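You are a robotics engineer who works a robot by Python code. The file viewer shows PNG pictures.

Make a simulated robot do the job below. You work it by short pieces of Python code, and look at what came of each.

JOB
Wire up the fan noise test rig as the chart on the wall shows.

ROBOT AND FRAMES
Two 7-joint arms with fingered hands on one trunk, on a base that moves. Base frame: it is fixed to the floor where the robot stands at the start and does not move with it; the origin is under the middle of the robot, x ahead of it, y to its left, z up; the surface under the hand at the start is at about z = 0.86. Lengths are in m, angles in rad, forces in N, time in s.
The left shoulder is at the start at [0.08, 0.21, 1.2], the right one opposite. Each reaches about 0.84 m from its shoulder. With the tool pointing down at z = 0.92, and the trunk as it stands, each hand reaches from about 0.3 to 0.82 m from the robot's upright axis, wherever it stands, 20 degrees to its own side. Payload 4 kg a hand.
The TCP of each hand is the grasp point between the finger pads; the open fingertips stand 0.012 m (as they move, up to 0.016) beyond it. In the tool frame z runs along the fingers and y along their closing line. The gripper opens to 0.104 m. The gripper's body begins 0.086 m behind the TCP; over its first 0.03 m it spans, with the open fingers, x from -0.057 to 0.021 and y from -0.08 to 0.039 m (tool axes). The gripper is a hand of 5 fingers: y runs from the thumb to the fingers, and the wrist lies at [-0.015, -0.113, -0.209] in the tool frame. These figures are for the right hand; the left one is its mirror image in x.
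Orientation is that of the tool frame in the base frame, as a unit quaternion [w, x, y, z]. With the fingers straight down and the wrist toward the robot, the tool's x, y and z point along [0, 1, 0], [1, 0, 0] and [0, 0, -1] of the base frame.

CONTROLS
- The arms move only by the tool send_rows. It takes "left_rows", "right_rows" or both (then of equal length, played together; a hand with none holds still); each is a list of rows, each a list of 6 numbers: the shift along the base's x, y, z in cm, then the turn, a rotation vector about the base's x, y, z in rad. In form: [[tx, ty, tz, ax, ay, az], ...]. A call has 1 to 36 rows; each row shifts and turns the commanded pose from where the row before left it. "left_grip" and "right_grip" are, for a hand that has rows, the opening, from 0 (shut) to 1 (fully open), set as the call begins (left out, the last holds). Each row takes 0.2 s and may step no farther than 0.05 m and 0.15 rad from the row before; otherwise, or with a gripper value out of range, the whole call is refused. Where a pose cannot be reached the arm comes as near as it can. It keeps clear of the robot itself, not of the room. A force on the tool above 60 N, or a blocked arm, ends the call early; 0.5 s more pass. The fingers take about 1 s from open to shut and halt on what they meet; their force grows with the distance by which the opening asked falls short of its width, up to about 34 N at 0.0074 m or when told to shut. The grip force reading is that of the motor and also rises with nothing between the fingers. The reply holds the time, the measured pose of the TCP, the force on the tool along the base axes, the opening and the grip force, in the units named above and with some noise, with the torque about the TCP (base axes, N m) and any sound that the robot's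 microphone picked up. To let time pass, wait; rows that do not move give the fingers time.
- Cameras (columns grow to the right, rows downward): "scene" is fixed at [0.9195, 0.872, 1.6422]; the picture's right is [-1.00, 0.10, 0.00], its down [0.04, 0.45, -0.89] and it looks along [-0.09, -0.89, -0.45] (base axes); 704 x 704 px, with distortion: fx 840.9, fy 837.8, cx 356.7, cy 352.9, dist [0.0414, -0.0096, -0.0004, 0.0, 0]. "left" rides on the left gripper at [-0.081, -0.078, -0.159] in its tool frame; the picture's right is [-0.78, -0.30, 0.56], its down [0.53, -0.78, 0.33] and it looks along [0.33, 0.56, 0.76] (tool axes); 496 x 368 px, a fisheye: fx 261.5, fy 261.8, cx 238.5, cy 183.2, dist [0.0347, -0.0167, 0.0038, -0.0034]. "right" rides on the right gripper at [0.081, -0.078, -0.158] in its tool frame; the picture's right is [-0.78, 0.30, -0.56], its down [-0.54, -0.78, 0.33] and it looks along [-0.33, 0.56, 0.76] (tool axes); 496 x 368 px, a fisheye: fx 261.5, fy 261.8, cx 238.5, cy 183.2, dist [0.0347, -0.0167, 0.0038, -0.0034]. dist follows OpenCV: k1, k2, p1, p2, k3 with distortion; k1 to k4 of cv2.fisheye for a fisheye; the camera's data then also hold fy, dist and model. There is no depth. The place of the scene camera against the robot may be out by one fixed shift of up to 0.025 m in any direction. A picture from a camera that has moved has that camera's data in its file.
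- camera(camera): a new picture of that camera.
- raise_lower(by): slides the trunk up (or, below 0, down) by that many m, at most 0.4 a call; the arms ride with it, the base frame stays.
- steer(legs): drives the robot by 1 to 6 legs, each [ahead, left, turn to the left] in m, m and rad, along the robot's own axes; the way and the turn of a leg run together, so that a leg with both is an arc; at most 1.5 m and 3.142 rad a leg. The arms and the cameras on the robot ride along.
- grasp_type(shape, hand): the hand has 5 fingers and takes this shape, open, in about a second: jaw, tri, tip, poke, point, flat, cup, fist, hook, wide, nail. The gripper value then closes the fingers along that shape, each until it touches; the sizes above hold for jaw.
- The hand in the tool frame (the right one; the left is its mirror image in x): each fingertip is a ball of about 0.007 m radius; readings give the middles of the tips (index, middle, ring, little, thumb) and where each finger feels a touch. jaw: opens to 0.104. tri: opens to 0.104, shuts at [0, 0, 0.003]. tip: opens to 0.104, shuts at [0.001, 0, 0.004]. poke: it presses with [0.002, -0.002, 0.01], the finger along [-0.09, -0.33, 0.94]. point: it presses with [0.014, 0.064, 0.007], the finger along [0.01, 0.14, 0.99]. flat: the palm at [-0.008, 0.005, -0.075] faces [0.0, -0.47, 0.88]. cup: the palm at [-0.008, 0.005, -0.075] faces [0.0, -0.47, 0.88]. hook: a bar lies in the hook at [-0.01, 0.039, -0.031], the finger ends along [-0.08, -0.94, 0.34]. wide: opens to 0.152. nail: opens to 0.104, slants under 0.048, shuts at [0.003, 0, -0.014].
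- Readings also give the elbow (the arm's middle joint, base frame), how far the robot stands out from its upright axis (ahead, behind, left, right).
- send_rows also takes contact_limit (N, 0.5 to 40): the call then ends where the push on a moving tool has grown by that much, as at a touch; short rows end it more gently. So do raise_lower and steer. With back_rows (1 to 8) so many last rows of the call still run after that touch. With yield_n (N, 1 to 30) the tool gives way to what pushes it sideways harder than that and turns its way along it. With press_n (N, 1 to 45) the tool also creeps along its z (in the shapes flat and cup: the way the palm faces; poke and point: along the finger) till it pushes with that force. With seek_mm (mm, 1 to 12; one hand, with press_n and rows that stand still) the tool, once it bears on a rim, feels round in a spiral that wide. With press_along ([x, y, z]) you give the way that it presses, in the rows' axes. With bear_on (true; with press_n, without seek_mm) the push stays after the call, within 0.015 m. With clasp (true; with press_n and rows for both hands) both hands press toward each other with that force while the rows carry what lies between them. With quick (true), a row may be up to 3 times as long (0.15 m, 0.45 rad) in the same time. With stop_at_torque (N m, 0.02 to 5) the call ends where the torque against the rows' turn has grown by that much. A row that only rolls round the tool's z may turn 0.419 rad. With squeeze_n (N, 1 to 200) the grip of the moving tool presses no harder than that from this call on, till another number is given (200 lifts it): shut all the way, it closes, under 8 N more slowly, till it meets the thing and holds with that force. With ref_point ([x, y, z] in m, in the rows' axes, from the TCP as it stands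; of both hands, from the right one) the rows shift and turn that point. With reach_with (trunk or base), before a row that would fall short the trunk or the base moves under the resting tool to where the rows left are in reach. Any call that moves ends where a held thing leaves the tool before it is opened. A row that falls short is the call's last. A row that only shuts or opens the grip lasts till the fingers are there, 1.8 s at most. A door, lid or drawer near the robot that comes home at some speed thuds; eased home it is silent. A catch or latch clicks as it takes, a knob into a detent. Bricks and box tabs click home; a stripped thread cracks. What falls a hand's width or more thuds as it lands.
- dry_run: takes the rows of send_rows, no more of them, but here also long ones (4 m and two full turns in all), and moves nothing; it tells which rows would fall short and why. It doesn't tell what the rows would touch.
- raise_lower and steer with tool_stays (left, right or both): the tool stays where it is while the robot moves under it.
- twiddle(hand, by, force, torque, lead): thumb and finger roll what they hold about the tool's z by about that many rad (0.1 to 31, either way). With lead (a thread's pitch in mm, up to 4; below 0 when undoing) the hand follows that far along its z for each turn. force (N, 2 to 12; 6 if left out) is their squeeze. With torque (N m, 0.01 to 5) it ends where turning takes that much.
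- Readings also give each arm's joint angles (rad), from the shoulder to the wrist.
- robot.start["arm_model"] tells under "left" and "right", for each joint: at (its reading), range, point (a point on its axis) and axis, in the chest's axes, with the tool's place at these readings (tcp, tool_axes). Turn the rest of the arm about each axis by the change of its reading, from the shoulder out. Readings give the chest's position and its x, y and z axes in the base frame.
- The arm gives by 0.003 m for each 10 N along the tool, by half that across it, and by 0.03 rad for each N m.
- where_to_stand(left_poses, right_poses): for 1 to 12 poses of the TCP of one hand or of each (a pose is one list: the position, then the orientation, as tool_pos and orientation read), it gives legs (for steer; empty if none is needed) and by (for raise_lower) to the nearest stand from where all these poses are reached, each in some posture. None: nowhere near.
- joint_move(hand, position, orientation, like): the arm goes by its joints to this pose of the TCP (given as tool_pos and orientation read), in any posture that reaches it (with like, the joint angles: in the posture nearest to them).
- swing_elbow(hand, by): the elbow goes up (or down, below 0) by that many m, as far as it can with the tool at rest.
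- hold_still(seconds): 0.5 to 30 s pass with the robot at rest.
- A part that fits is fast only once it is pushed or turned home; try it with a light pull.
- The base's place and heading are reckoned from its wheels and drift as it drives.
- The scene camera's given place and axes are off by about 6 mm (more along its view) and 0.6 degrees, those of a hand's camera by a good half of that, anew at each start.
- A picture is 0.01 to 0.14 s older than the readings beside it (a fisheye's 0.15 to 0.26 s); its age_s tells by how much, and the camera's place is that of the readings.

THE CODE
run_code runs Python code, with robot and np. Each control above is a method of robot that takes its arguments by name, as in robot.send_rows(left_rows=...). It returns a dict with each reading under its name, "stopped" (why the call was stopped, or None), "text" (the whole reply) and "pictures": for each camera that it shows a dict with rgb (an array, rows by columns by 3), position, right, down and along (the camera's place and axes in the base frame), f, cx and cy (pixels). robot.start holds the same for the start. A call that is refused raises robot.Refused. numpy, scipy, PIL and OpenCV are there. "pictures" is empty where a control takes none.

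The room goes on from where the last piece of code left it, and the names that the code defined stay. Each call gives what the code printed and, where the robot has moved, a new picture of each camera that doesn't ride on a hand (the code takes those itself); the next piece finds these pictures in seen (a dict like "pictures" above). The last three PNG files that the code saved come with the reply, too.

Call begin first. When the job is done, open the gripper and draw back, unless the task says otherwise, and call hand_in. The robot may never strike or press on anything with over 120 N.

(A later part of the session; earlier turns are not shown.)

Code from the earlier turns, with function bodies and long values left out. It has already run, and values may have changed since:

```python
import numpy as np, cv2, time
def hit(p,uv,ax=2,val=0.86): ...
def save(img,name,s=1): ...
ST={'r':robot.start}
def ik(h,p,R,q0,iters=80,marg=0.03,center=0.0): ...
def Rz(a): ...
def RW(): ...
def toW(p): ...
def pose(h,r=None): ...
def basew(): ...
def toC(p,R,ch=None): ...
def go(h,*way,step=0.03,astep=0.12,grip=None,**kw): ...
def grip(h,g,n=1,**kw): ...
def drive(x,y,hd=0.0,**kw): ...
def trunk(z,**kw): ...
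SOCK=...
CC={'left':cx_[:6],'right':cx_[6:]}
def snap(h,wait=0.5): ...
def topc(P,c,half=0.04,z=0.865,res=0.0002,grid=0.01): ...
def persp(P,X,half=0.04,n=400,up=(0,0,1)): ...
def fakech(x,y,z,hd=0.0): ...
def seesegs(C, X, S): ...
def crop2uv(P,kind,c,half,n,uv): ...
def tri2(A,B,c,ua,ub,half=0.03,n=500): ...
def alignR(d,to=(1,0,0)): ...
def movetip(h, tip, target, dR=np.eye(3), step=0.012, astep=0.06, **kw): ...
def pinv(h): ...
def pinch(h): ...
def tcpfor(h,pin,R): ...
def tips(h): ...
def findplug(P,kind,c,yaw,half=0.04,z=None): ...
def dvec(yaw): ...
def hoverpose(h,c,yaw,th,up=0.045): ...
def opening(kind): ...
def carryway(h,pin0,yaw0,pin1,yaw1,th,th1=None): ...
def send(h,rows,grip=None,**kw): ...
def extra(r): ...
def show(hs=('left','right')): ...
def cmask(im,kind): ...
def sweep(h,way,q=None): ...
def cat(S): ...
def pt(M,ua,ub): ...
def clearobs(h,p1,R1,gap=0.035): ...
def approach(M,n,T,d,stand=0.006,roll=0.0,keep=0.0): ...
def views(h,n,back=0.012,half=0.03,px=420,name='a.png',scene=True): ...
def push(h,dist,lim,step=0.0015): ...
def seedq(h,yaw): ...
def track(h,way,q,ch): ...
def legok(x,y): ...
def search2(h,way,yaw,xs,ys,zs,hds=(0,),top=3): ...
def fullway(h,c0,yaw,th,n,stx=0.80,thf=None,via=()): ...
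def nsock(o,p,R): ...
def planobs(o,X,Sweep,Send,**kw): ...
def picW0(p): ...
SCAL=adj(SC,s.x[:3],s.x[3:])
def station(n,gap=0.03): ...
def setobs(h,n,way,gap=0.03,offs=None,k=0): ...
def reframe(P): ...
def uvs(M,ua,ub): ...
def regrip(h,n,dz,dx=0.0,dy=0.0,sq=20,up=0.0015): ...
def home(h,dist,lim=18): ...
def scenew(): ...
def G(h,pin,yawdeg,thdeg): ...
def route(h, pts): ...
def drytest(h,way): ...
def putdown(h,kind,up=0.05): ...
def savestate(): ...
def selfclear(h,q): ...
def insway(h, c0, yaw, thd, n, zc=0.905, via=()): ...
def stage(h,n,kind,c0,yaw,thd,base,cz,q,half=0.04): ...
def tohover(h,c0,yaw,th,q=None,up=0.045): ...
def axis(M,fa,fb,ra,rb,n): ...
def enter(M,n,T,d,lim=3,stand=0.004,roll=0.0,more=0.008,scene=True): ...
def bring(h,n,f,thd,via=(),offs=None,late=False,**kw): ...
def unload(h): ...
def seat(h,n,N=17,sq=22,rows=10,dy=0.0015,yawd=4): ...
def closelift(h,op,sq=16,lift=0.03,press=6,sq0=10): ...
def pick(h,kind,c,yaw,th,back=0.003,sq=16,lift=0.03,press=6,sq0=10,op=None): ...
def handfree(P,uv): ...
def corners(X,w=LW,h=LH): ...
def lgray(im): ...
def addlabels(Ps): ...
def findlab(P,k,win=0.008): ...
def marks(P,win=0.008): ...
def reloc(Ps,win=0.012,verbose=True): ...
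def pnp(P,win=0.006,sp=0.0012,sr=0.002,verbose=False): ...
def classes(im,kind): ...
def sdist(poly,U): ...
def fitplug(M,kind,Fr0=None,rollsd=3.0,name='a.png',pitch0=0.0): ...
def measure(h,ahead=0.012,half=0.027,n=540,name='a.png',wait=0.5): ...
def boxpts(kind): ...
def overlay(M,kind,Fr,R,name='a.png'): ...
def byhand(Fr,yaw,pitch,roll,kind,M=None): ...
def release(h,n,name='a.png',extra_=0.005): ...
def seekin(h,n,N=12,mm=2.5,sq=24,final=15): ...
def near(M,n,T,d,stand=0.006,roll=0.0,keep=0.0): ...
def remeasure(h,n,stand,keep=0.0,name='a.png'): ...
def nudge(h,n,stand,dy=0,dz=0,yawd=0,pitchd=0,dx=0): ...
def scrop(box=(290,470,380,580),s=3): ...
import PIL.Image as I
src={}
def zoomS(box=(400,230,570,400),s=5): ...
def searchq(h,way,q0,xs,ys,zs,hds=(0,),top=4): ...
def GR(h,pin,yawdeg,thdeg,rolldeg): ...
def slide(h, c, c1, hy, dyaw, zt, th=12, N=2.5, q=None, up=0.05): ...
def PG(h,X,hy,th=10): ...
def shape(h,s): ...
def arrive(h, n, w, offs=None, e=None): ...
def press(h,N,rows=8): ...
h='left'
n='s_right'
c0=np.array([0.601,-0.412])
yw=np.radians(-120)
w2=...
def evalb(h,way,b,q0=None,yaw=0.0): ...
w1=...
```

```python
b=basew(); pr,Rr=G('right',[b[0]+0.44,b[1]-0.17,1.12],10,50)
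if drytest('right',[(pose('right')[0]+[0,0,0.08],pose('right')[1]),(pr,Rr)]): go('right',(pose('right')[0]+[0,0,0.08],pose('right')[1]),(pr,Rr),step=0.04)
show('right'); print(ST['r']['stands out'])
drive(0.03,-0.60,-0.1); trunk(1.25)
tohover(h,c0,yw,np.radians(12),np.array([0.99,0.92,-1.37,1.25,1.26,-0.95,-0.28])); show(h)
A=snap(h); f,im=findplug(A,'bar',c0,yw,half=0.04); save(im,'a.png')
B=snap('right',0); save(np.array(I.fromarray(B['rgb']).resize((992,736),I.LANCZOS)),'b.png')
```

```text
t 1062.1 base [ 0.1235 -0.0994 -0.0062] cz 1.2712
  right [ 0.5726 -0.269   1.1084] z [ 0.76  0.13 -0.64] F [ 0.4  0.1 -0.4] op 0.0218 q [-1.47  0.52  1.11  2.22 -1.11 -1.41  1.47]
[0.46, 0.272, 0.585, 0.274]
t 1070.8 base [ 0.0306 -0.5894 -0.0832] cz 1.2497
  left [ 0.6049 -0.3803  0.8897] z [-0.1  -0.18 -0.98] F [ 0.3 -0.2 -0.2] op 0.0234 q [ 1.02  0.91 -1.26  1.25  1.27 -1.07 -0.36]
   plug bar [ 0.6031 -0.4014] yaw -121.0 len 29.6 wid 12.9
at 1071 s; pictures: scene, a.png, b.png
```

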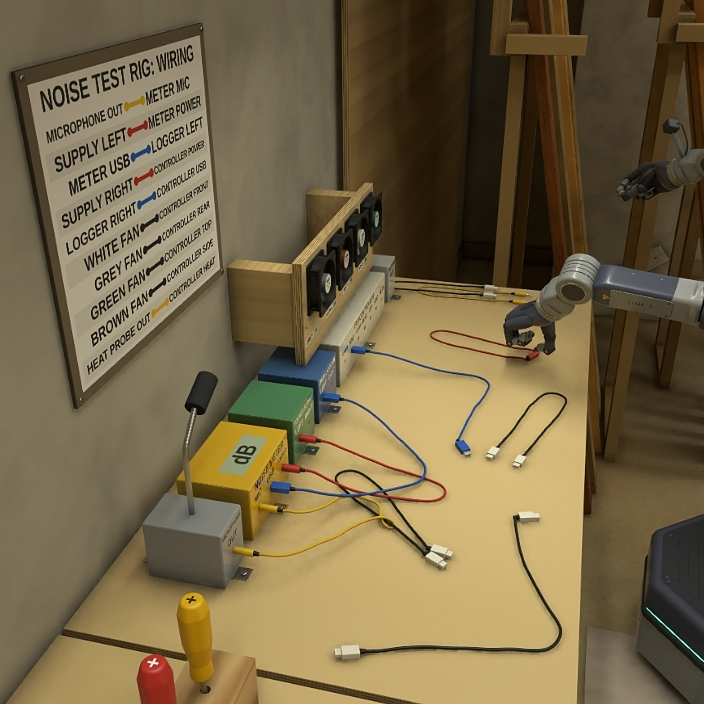

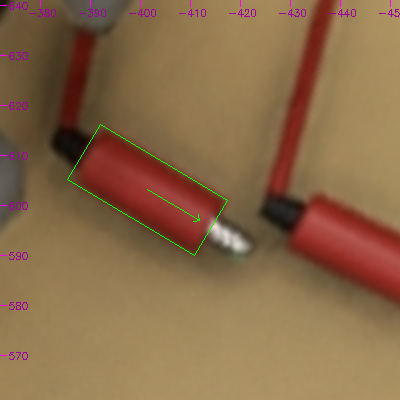

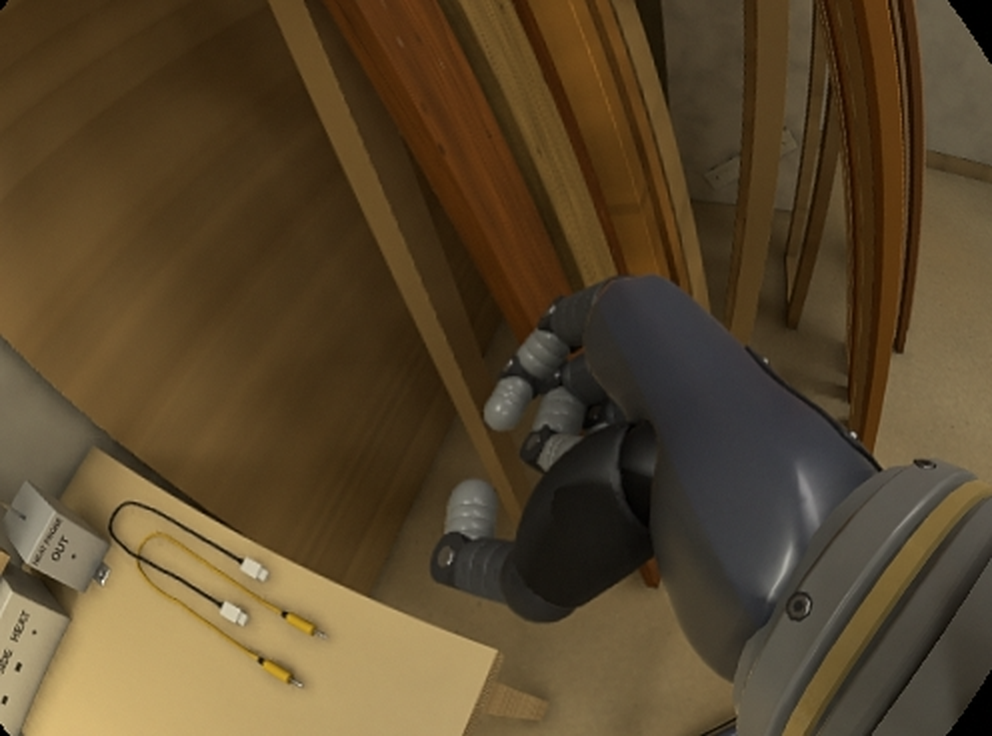

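```python
ok=pick(h,'bar',f[0],f[1],np.radians(12),sq=15); print(ok)
if ok:
    wv=route(h,[([0.605,-0.395,0.90],-120,12),([0.63,-0.35,0.94],-65,12),([0.66,-0.29,0.945],-25,12)])
    go(h,*wv,step=0.03,astep=0.14); tips(h)
    drive(0.24,-0.46,basew()[2],tool_stays='left'); tips(h); show(h)
    st=station(n); w3=[G(h,[0.74,-0.17,0.96],0,12),GR(h,[0.81,-0.05,0.935],0,12,-12),GR(h,st-[0.04,0,0],0,12,-12),GR(h,st,0,12,-12)]
    M=arrive(h,n,w3); show(h)
```

```text
[stopped in row 6 (left hand): contact]
   touch [(-0.5, 8.3, -9.9), None, None, None, (0.2, -11.7, -11.4)] op 0.0102 gf 8.9 F [0.2 0.1 5.3] pinch [ 0.6051 -0.4003  0.869 ] 
   touch [(-4.4, 3.9, -13.2), None, None, None, (-3.3, -7.5, -14.4)] op 0.0062 gf 6.3 F [-0.  -0.3 -0.3] pinch [ 0.6054 -0.3984  0.8966] 
True
   touch [(-3.7, 4.2, -13.1), None, None, None, (-2.5, -6.9, -14.5)] op 0.0062 gf 7.3 F [ 0.  -0.4  0.2] pinch [ 0.6606 -0.2905  0.9431] 
   touch [(-3.9, 3.8, -12.6), None, None, None, (-3.2, -7.0, -13.9)] op 0.0062 gf 7.0 F [-0.9 -0.8 -0.3] pinch [ 0.6547 -0.294   0.9429] 
t 1087.8 base [ 0.2356 -0.4693 -0.0792] cz 1.2496
  left [ 0.6557 -0.2922  0.9281] z [ 0.19 -0.09 -0.98] F [-0.9 -0.8 -0.3] op 0.0062 q [ 0.9   0.32 -1.4   2.05 -0.37 -1.99  1.61]
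   touch [(-4.7, 4.0, -12.0), None, None, None, (-2.6, -7.0, -14.0)] op 0.0058 gf 6.9 F [ 0.7  0.3 -0.1] pinch [ 0.8434 -0.0138  0.9042] 
reloc n=4 [ 0.7 -7.2  0.  -4.3] med px 0.04
  obs 9 5.12 [ 0.7745 -0.1651  1.0035] [0.26 0.91 0.31] [-1.01  1.15  1.5   0.57  0.09 -1.04  1.61] (-0.09, 0.34, 0.11) (140, 120) socks 2
   touch [(-3.9, 3.5, -11.7), None, None, None, (-4.0, -6.7, -13.9)] op 0.0058 gf 7.2 F [ 0.2  0.  -0.2] pinch [ 0.8857 -0.0144  0.9029] 
   marks seen 0 9 c [ 0.8977 -0.0144  0.8999]
t 1100.5 base [ 0.2362 -0.4767 -0.0835] cz 1.2499
  left [ 0.8858 -0.0156  0.888 ] z [ 0.2  -0.2  -0.96] F [ 0.2  0.  -0.2] op 0.0058 q [ 0.6   1.01 -0.44  0.64 -0.02 -1.33  1.44]
at 1100 s; pictures: scene, a.png
```

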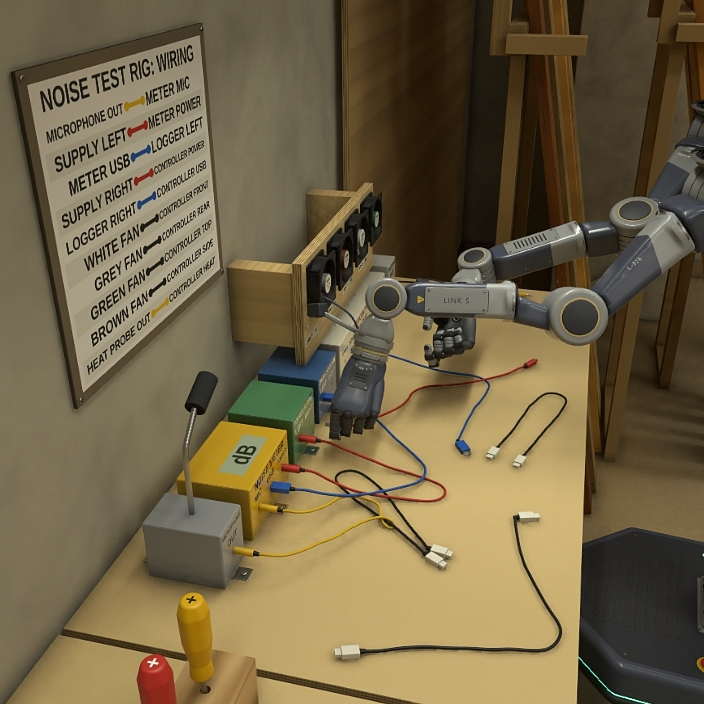

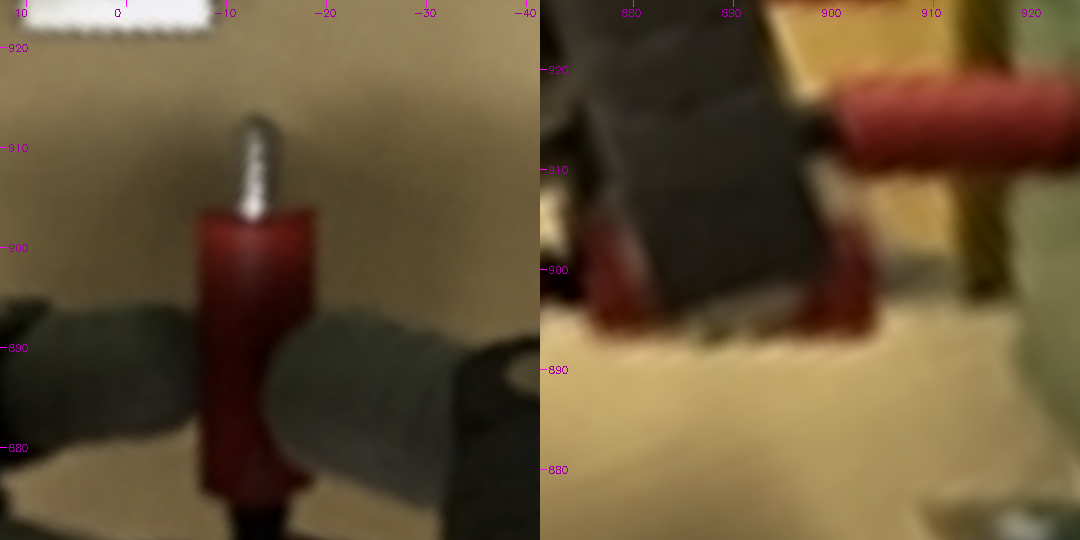

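```python
T,d=axis(M,(256,216),(875,272),(254,494),(586,272),n); M2=near(M,n,T,d,stand=0.005)
```

```text
pt [ 0.9038 -0.0132  0.8995] [array([ 1.1, -0.1]), array([0.4, 0.3])]
   pt [ 0.8754 -0.0128  0.8992] [array([ 0.3, -0. ]), array([0.1, 0.1])]
   pitch 0.6 yaw -0.9 new tilt 11.5 clear 0.020
   observer aside 0.00 gap 0.061
   arrival error [0.9 0.3 0. ]
   touch [(-3.7, 4.0, -11.9), None, None, None, (-1.8, -6.9, -14.2)] op 0.0063 gf 7.0 F [-0.1 -0.4 -0.3] pinch [ 0.9086 -0.0143  0.904 ] 
   marks 0 6
at 1102 s; pictures: scene, a.png
```

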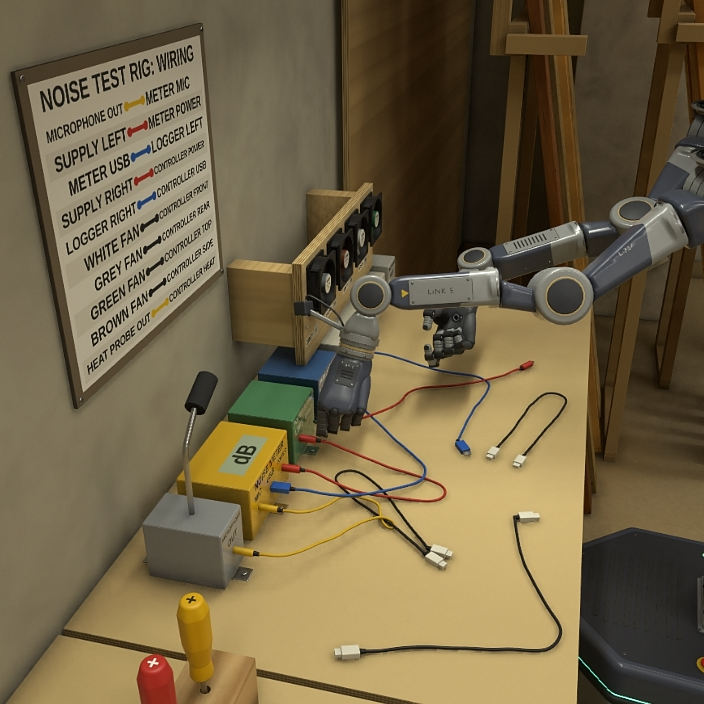

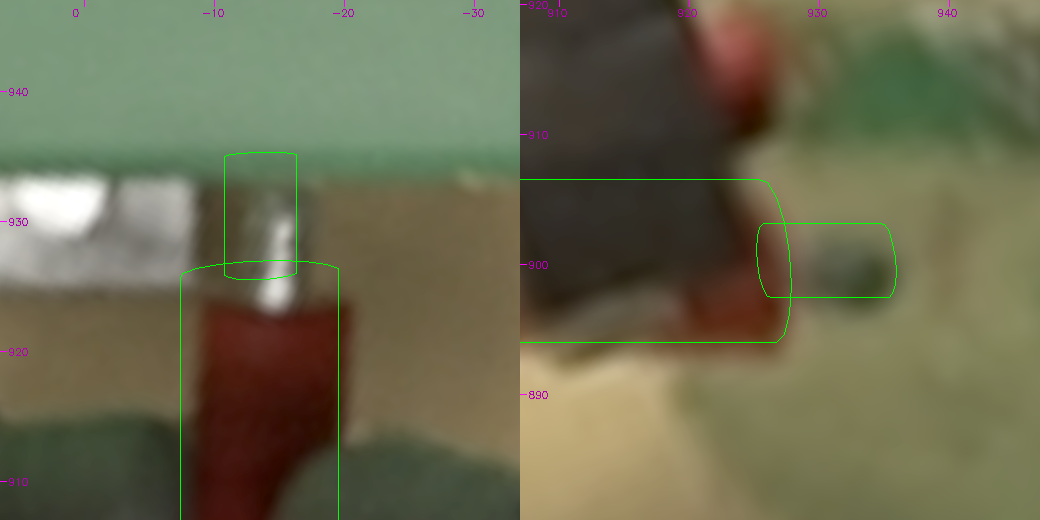

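```python
A0,A1=M['A'],M2['A']; A2=snap(h,0.5)
for A in (A0,A1,A2):
    p,R=A['tool']['left']; print((R.T@(A['position']-p)*1000).round(1),(R.T@A['along']).round(4),(R.T@A['right']).round(4),A['position'],A.get('age_s'))
save(np.hstack([np.array(I.fromarray(A['rgb']).crop((200,160,320,280)).resize((480,480),I.BICUBIC)) for A in (A0,A1,A2)]),'a.png')
save(np.array(I.fromarray(A2['rgb']).resize((992,736),I.LANCZOS)),'b.png'); tips(h)
```

```text
[ -82.5  -75.7 -160.6] [0.3312 0.5557 0.7626] [-0.7763 -0.299   0.555 ] [ 0.9334 -0.0534  1.074 ] 0.196
[ -80.7  -76.9 -160.4] [0.3308 0.5581 0.761 ] [-0.7759 -0.298   0.556 ] [ 0.9566 -0.0533  1.0745] 0.175
[ -80.8  -76.9 -160.3] [0.3307 0.5581 0.761 ] [-0.7759 -0.2982  0.5559] [ 0.9566 -0.0534  1.0745] 0.184
   touch [(-3.8, 4.5, -12.9), None, None, None, (-2.6, -7.2, -13.3)] op 0.0063 gf 7.1 F [ 0.1 -0.   0.2] pinch [ 0.9085 -0.0144  0.904 ]
at 1103 s; pictures: scene, a.png, b.png
```

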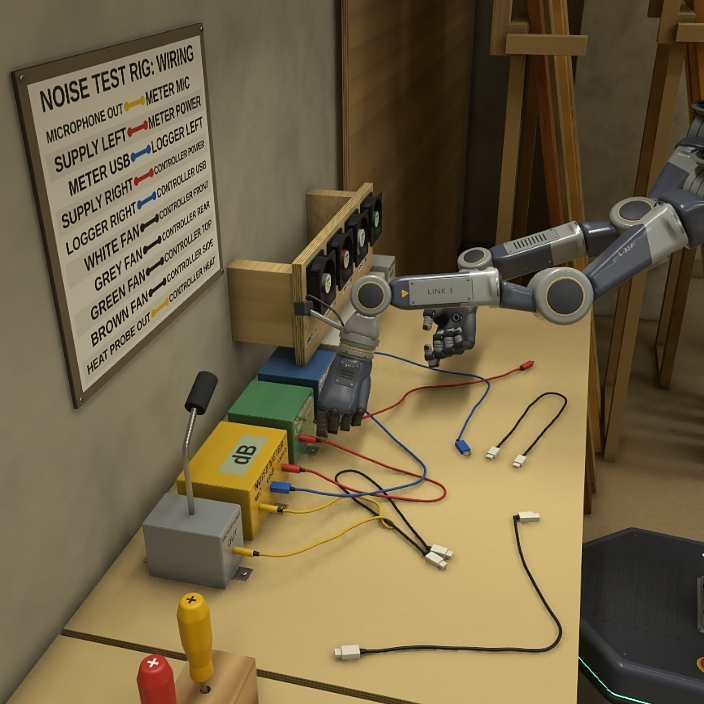

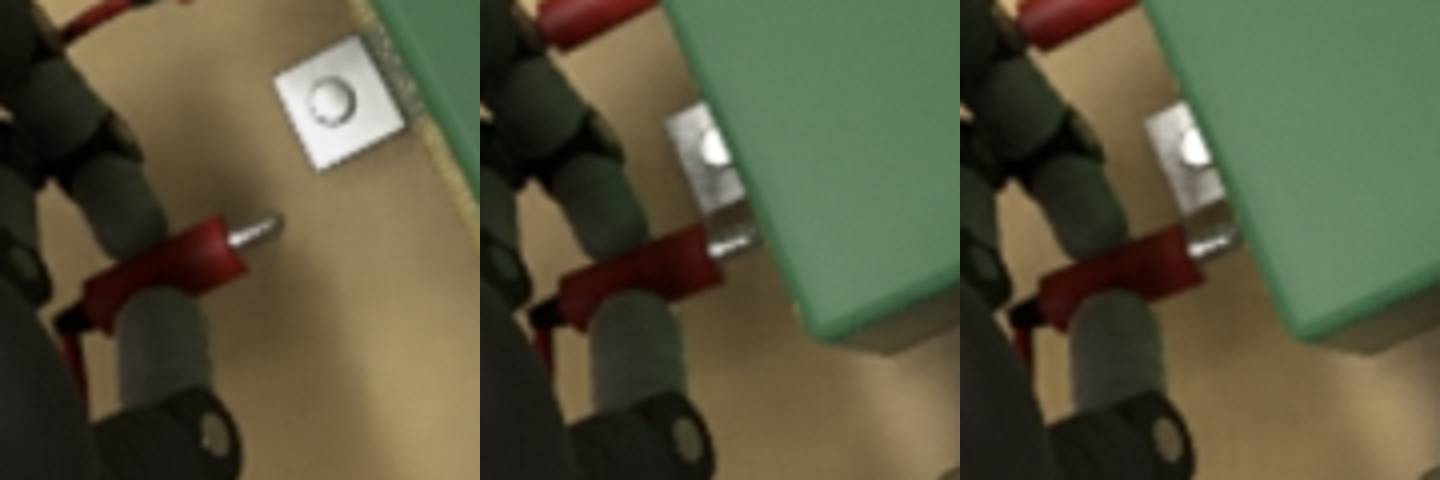

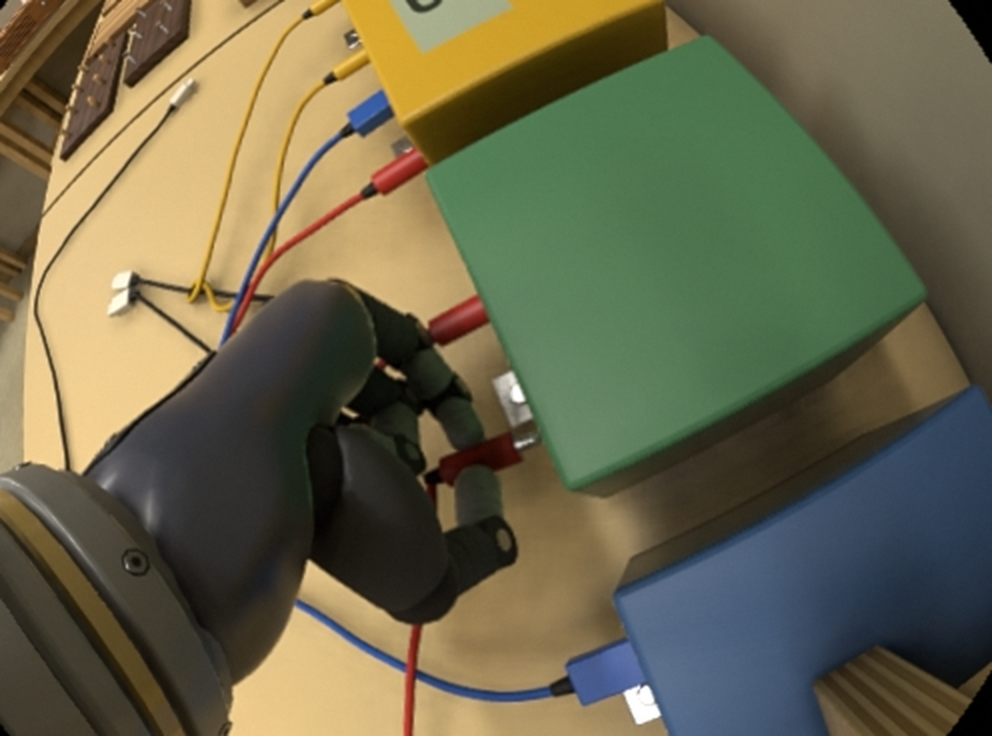

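```python
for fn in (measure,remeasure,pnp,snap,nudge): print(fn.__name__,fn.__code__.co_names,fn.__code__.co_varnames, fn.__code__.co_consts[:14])
print(CC)
```

```text
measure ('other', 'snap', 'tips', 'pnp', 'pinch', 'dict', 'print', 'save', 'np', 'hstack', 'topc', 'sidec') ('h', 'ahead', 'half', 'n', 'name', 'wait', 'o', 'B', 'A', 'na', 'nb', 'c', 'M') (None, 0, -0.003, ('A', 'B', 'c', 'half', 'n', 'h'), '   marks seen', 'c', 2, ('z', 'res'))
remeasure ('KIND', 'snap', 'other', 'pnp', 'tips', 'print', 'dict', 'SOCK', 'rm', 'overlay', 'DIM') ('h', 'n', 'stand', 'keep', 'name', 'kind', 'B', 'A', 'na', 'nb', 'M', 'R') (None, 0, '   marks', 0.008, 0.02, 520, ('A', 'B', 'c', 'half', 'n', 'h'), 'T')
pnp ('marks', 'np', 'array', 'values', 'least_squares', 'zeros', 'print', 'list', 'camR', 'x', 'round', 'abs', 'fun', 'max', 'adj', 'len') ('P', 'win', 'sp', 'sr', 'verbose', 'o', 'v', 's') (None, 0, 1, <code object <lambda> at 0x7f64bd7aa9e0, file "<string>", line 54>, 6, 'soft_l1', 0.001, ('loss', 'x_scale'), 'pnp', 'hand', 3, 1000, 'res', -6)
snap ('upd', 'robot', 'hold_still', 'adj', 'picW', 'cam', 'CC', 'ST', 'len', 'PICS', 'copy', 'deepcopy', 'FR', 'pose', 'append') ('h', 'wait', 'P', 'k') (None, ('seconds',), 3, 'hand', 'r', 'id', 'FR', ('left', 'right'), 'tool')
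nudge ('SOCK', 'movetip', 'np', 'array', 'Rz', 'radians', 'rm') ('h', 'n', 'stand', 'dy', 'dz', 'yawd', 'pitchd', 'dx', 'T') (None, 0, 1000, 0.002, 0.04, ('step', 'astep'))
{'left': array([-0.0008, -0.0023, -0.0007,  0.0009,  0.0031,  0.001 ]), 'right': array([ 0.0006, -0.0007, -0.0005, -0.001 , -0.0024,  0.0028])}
at 1103 s; pictures: none, as the robot has not moved
```

```python
M2=remeasure(h,n,0.005); B=M2['B']; save(persp(B,SOCK[n]-[0.01,0,0],0.04,640),'b.png'); pnp(snap('right',0),verbose=True)[1]; print(B['position'])
```

```text
touch [(-2.8, 3.7, -13.0), None, None, None, (-2.9, -6.9, -13.8)] op 0.0064 gf 7.0 F [-0.  -0.2 -0.2] pinch [ 0.9085 -0.0144  0.904 ] 
   marks 0 6
pnp right ['l_right', 'l_lefta', 'l_leftb', 'l_righta', 'l_rightb', 'greya'] [ 0.2 -1.6 -0.8] [-0.7 -0.   1.1] res 1.1
[ 0.8207 -0.3571  1.0091]
at 1103 s; pictures: scene, a.png, b.png
```

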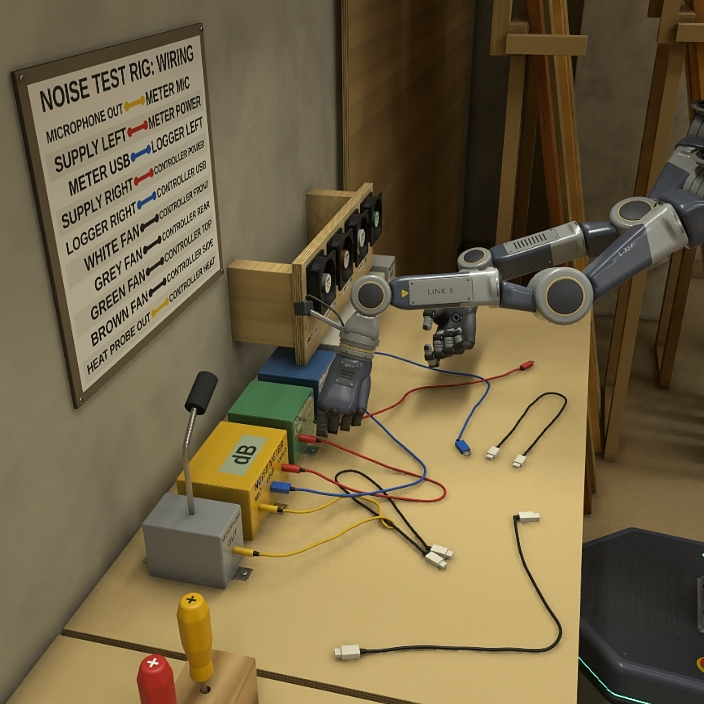

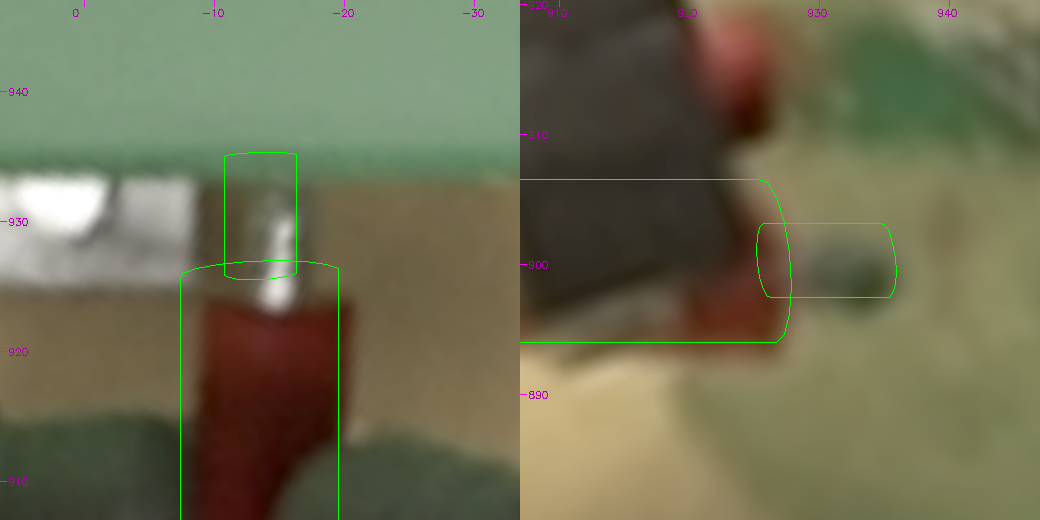

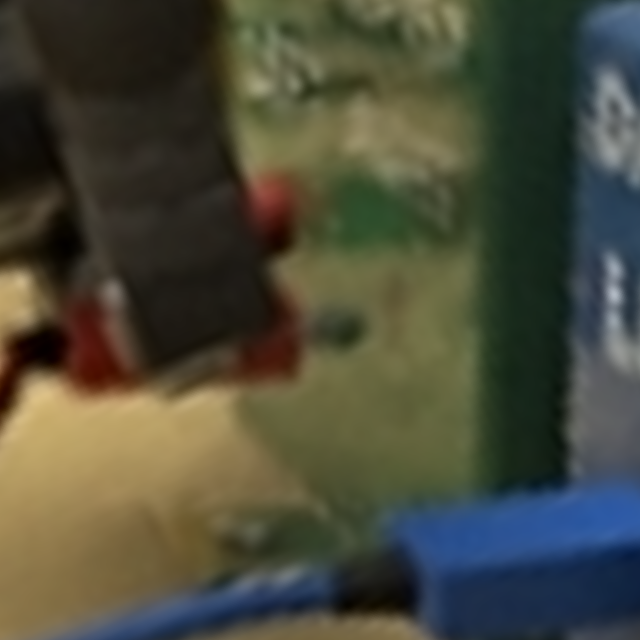

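```python
A=M2['A']; im=topc(A,[0.92,-0.03],0.085,z=0.9003,res=0.00016)
for y in (SOCK['s_left'][1],SOCK['s_right'][1],SOCK['l_left'][1]):
    u=int((-0.03+0.085-y)/0.00016); cv2.line(im,(u,0),(u,1062),(0,255,0),1)
v=int((0.92+0.085-(0.94-0.0285))/0.00016); cv2.line(im,(0,v),(1062,v),(0,255,0),1)
save(im[330:800],'a.png')
```

```text
at 1103 s; pictures: a.png
```

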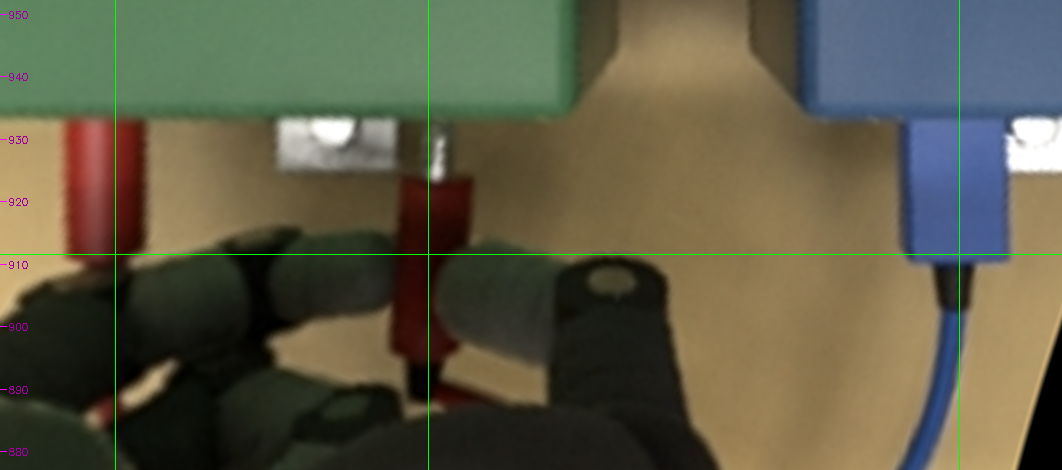

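```python
T0=SOCK[n]+[-0.0065,-0.0026,-0.001]; movetip(h,T0,SOCK[n]-[0.004,0,0],Rz(np.radians(4)),step=0.003,astep=0.04)
def topref(A,n,refs,half=0.085,yc=None):
    yc=SOCK[n][1]-0.015 if yc is None else yc
    im=topc(A,[0.92,yc],half,z=0.9003,res=0.00016); N=im.shape[0]
    for k in [n]+refs: u=int((yc+half-SOCK[k][1])/0.00016); cv2.line(im,(u,0),(u,N),(0,255,0),1)
    return im[N//2-200:N//2+270]
M2=remeasure(h,n,0.004); save(topref(M2['A'],n,['s_left','l_left']),'b.png')
```

```text
touch [(-3.2, 4.0, -13.0), None, None, None, (-2.7, -6.5, -13.9)] op 0.0064 gf 7.0 F [-0.1  0.1 -0.1] pinch [ 0.9109 -0.0129  0.9043] 
   marks 0 6
at 1104 s; pictures: scene, a.png, b.png
```

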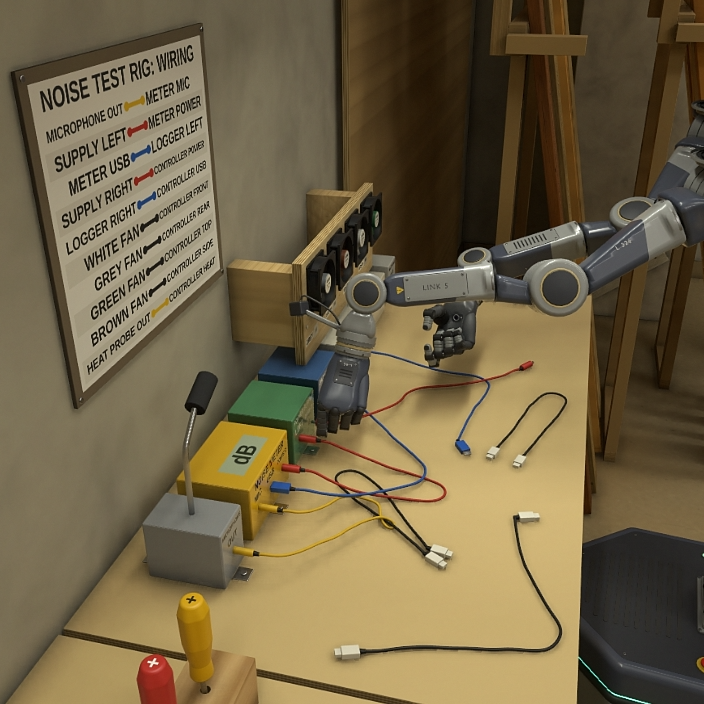

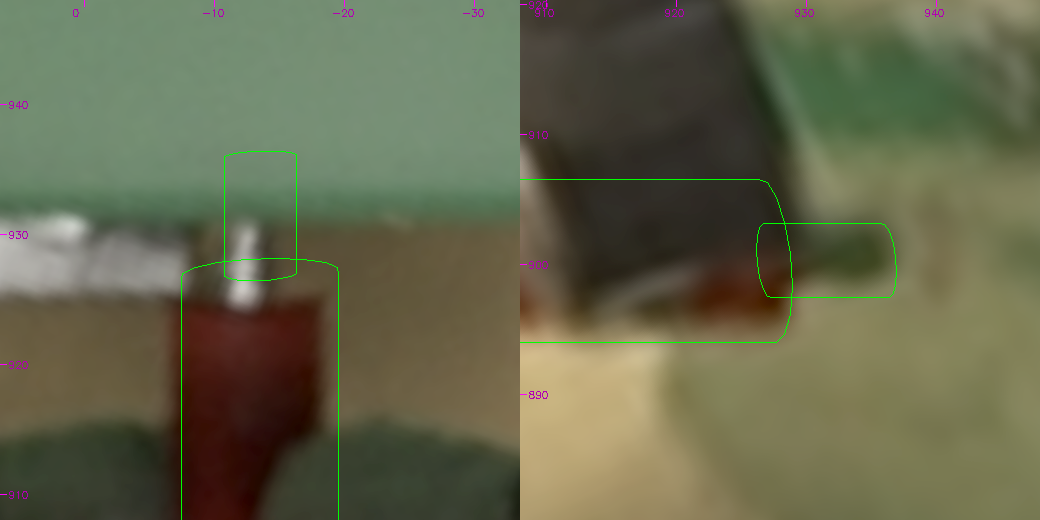

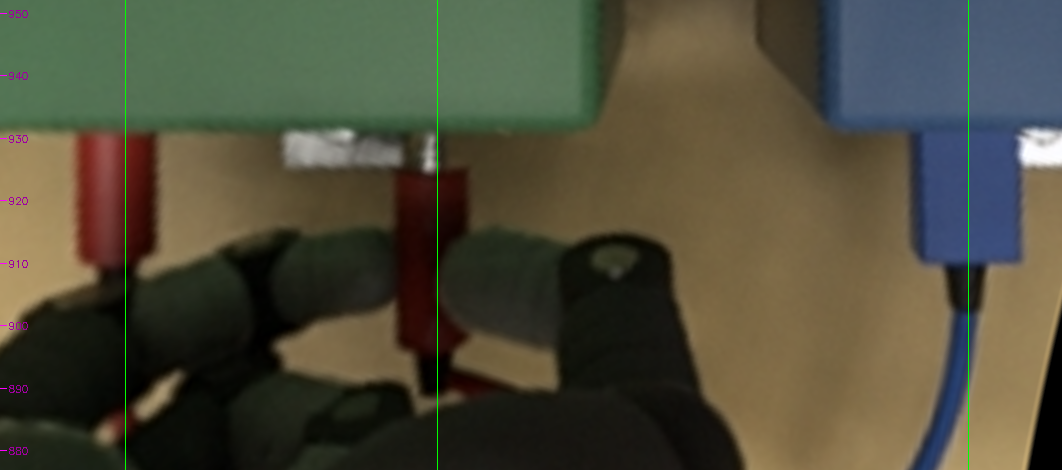

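```python
m,r=push(h,0.0125,2.5,step=0.001); M3=remeasure(h,n,0.0055-m)
```

```text
[stopped in row 8 (left hand): contact]
   moved [ 5.5 -1.4  0.2]
   touch [(-3.0, 4.3, -12.4), None, None, None, (-4.2, -6.9, -12.7)] op 0.0053 gf 8.9 F [-2.9 -1.   0.2] pinch [ 0.9163 -0.0143  0.9045] 
   touch [(-3.0, 4.5, -11.3), None, None, None, (-3.1, -6.8, -13.6)] op 0.0053 gf 7.1 F [-2.  -0.3  0.6] pinch [ 0.9161 -0.0142  0.9045] 
   marks 0 6
at 1107 s; pictures: scene, a.png
```

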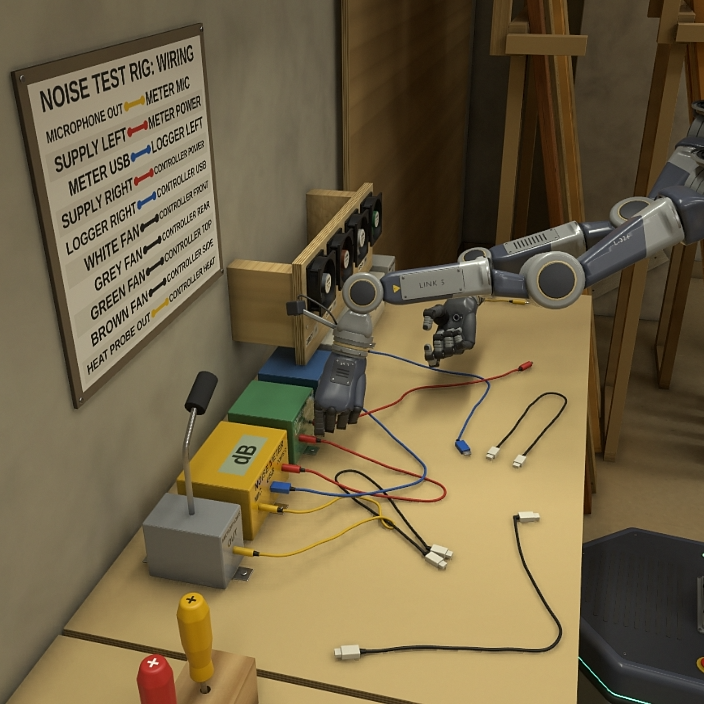

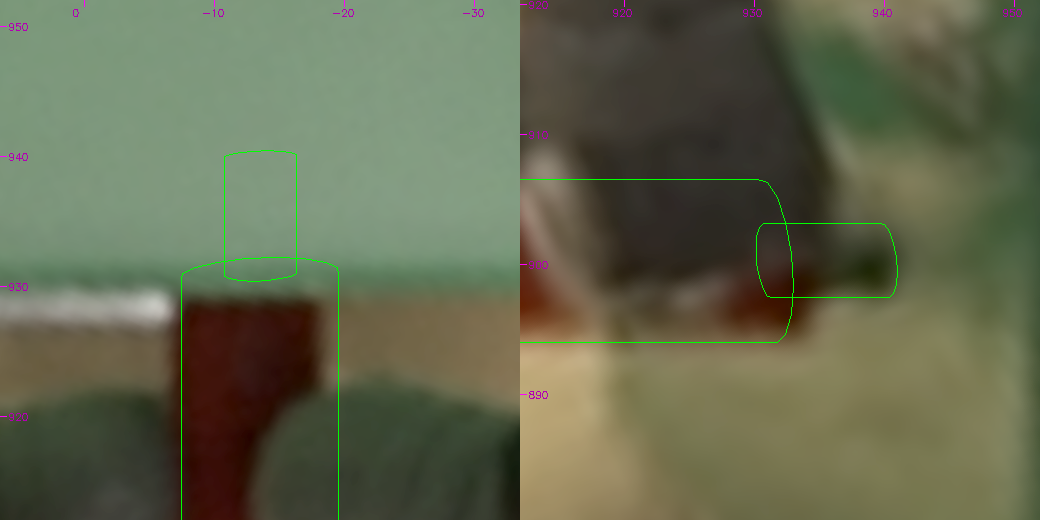

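```python
grip(h,0.0,squeeze_n=17); press(h,5,6); M3=remeasure(h,n,-0.004)
```

```text
N 5 moved [ 1.3  1.3 -0.4]
   touch [(-4.3, 4.5, -10.7), None, None, None, (-4.7, -6.9, -11.2)] op 0.0049 gf 17.3 F [-3.2 -0.5  0.2] pinch [ 0.9175 -0.0129  0.904 ] 
   touch [(-3.6, 4.4, -10.3), None, None, None, (-5.4, -7.5, -11.0)] op 0.0049 gf 16.9 F [-4.3 -0.3  0.3] pinch [ 0.9177 -0.013   0.904 ] 
   marks 0 6
at 1109 s; pictures: scene, a.png
```

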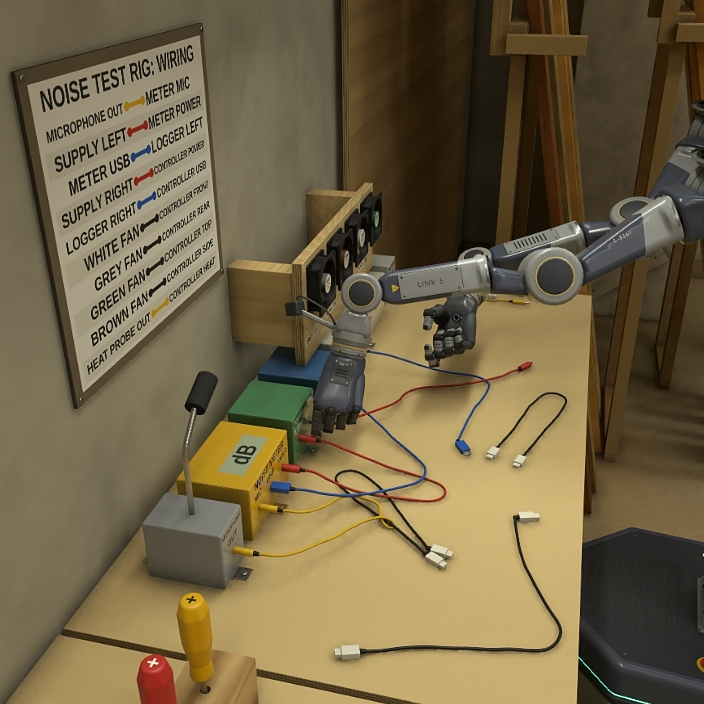

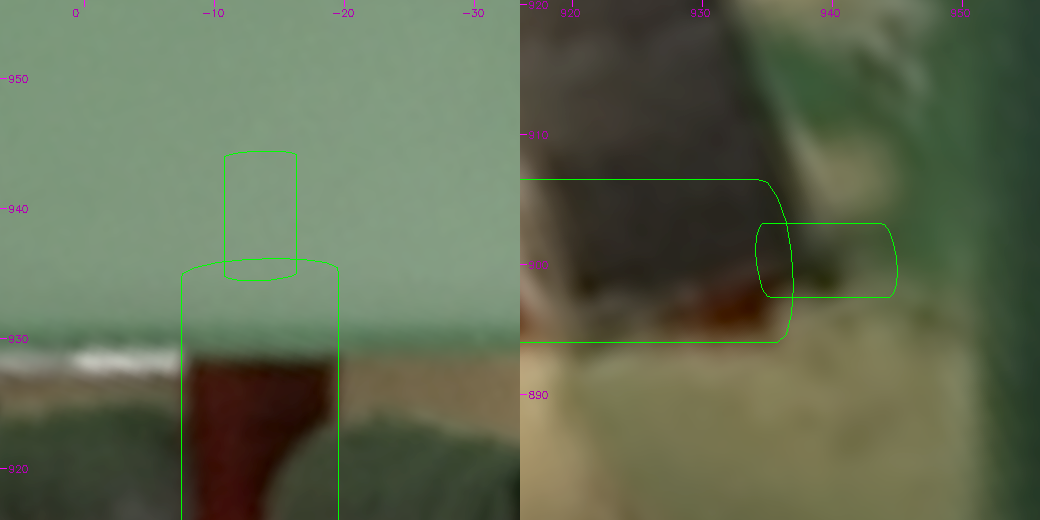

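```python
press(h,9,7); M3=remeasure(h,n,-0.005); save(topref(M3['A'],n,['s_left','l_left']),'b.png')
```

```text
N 9 moved [ 1.8 -0.4  0.1]
   touch [(-4.1, 4.7, -10.5), None, None, None, (-4.8, -7.4, -11.5)] op 0.0045 gf 16.5 F [-7.1 -0.5  0.2] pinch [ 0.9196 -0.0133  0.9041] 
   touch [(-3.3, 4.1, -11.4), None, None, None, (-4.8, -7.1, -11.1)] op 0.0045 gf 17.2 F [-8.5 -0.7  0.5] pinch [ 0.9196 -0.0134  0.9041] 
   marks 0 6
at 1112 s; pictures: scene, a.png, b.png
```

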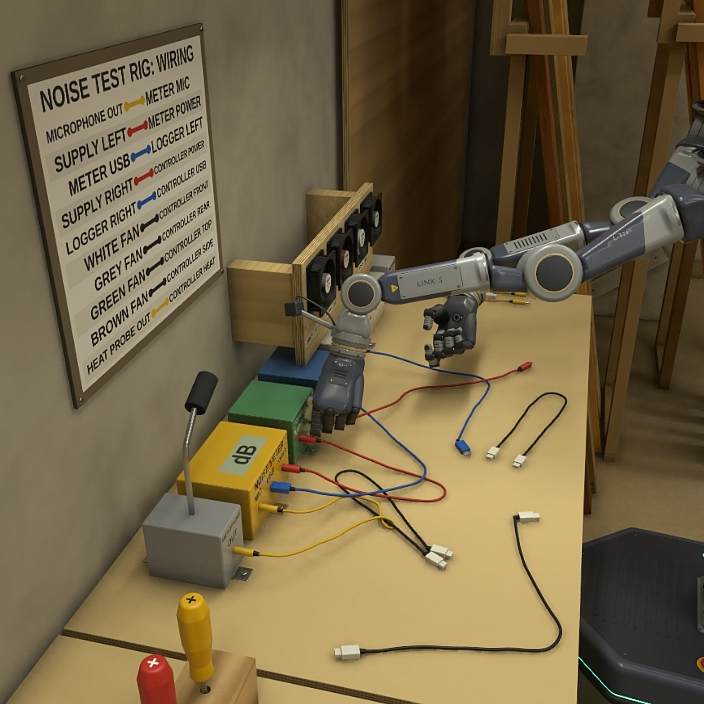

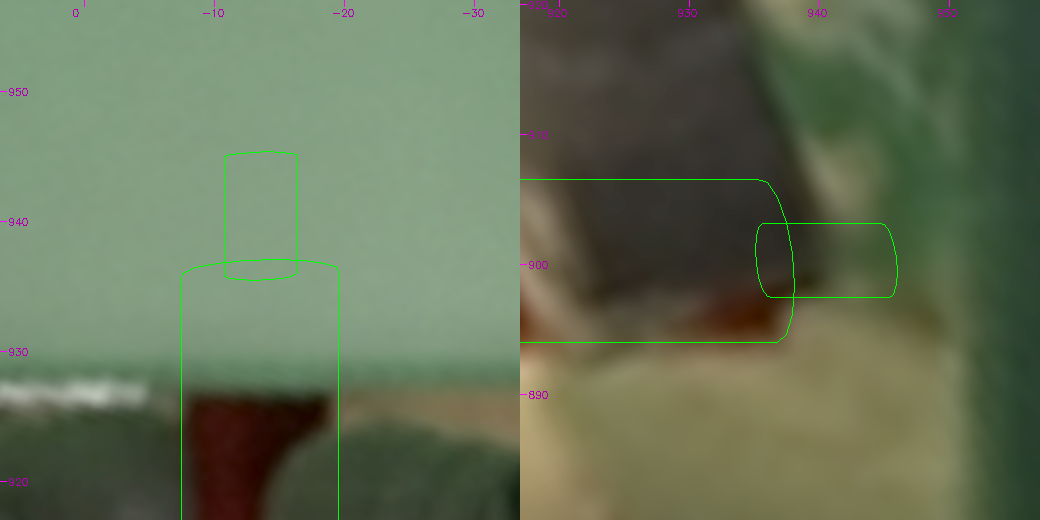

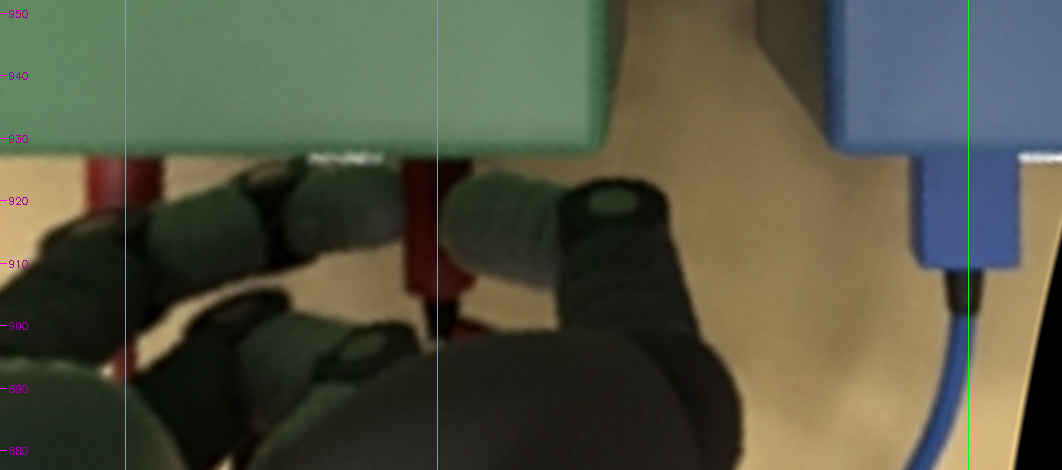

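```python
press(h,11.5,6); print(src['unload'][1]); unload(h); tips(h); M3=remeasure(h,n,-0.005); save(topref(M3['A'],n,['s_left','l_left']),'b.png')
```

```text
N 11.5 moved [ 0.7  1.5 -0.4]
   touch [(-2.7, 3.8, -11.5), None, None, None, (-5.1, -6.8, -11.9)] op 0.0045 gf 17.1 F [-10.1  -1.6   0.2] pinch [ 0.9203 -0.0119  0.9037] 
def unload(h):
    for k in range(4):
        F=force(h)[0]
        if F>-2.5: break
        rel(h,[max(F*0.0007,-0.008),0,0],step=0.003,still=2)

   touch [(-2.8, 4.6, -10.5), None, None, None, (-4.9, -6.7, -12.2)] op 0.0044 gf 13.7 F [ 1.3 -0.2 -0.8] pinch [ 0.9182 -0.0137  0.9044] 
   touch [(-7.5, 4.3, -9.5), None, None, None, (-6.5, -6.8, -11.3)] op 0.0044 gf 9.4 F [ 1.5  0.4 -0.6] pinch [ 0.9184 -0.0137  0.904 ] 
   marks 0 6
at 1115 s; pictures: scene, a.png, b.png
```

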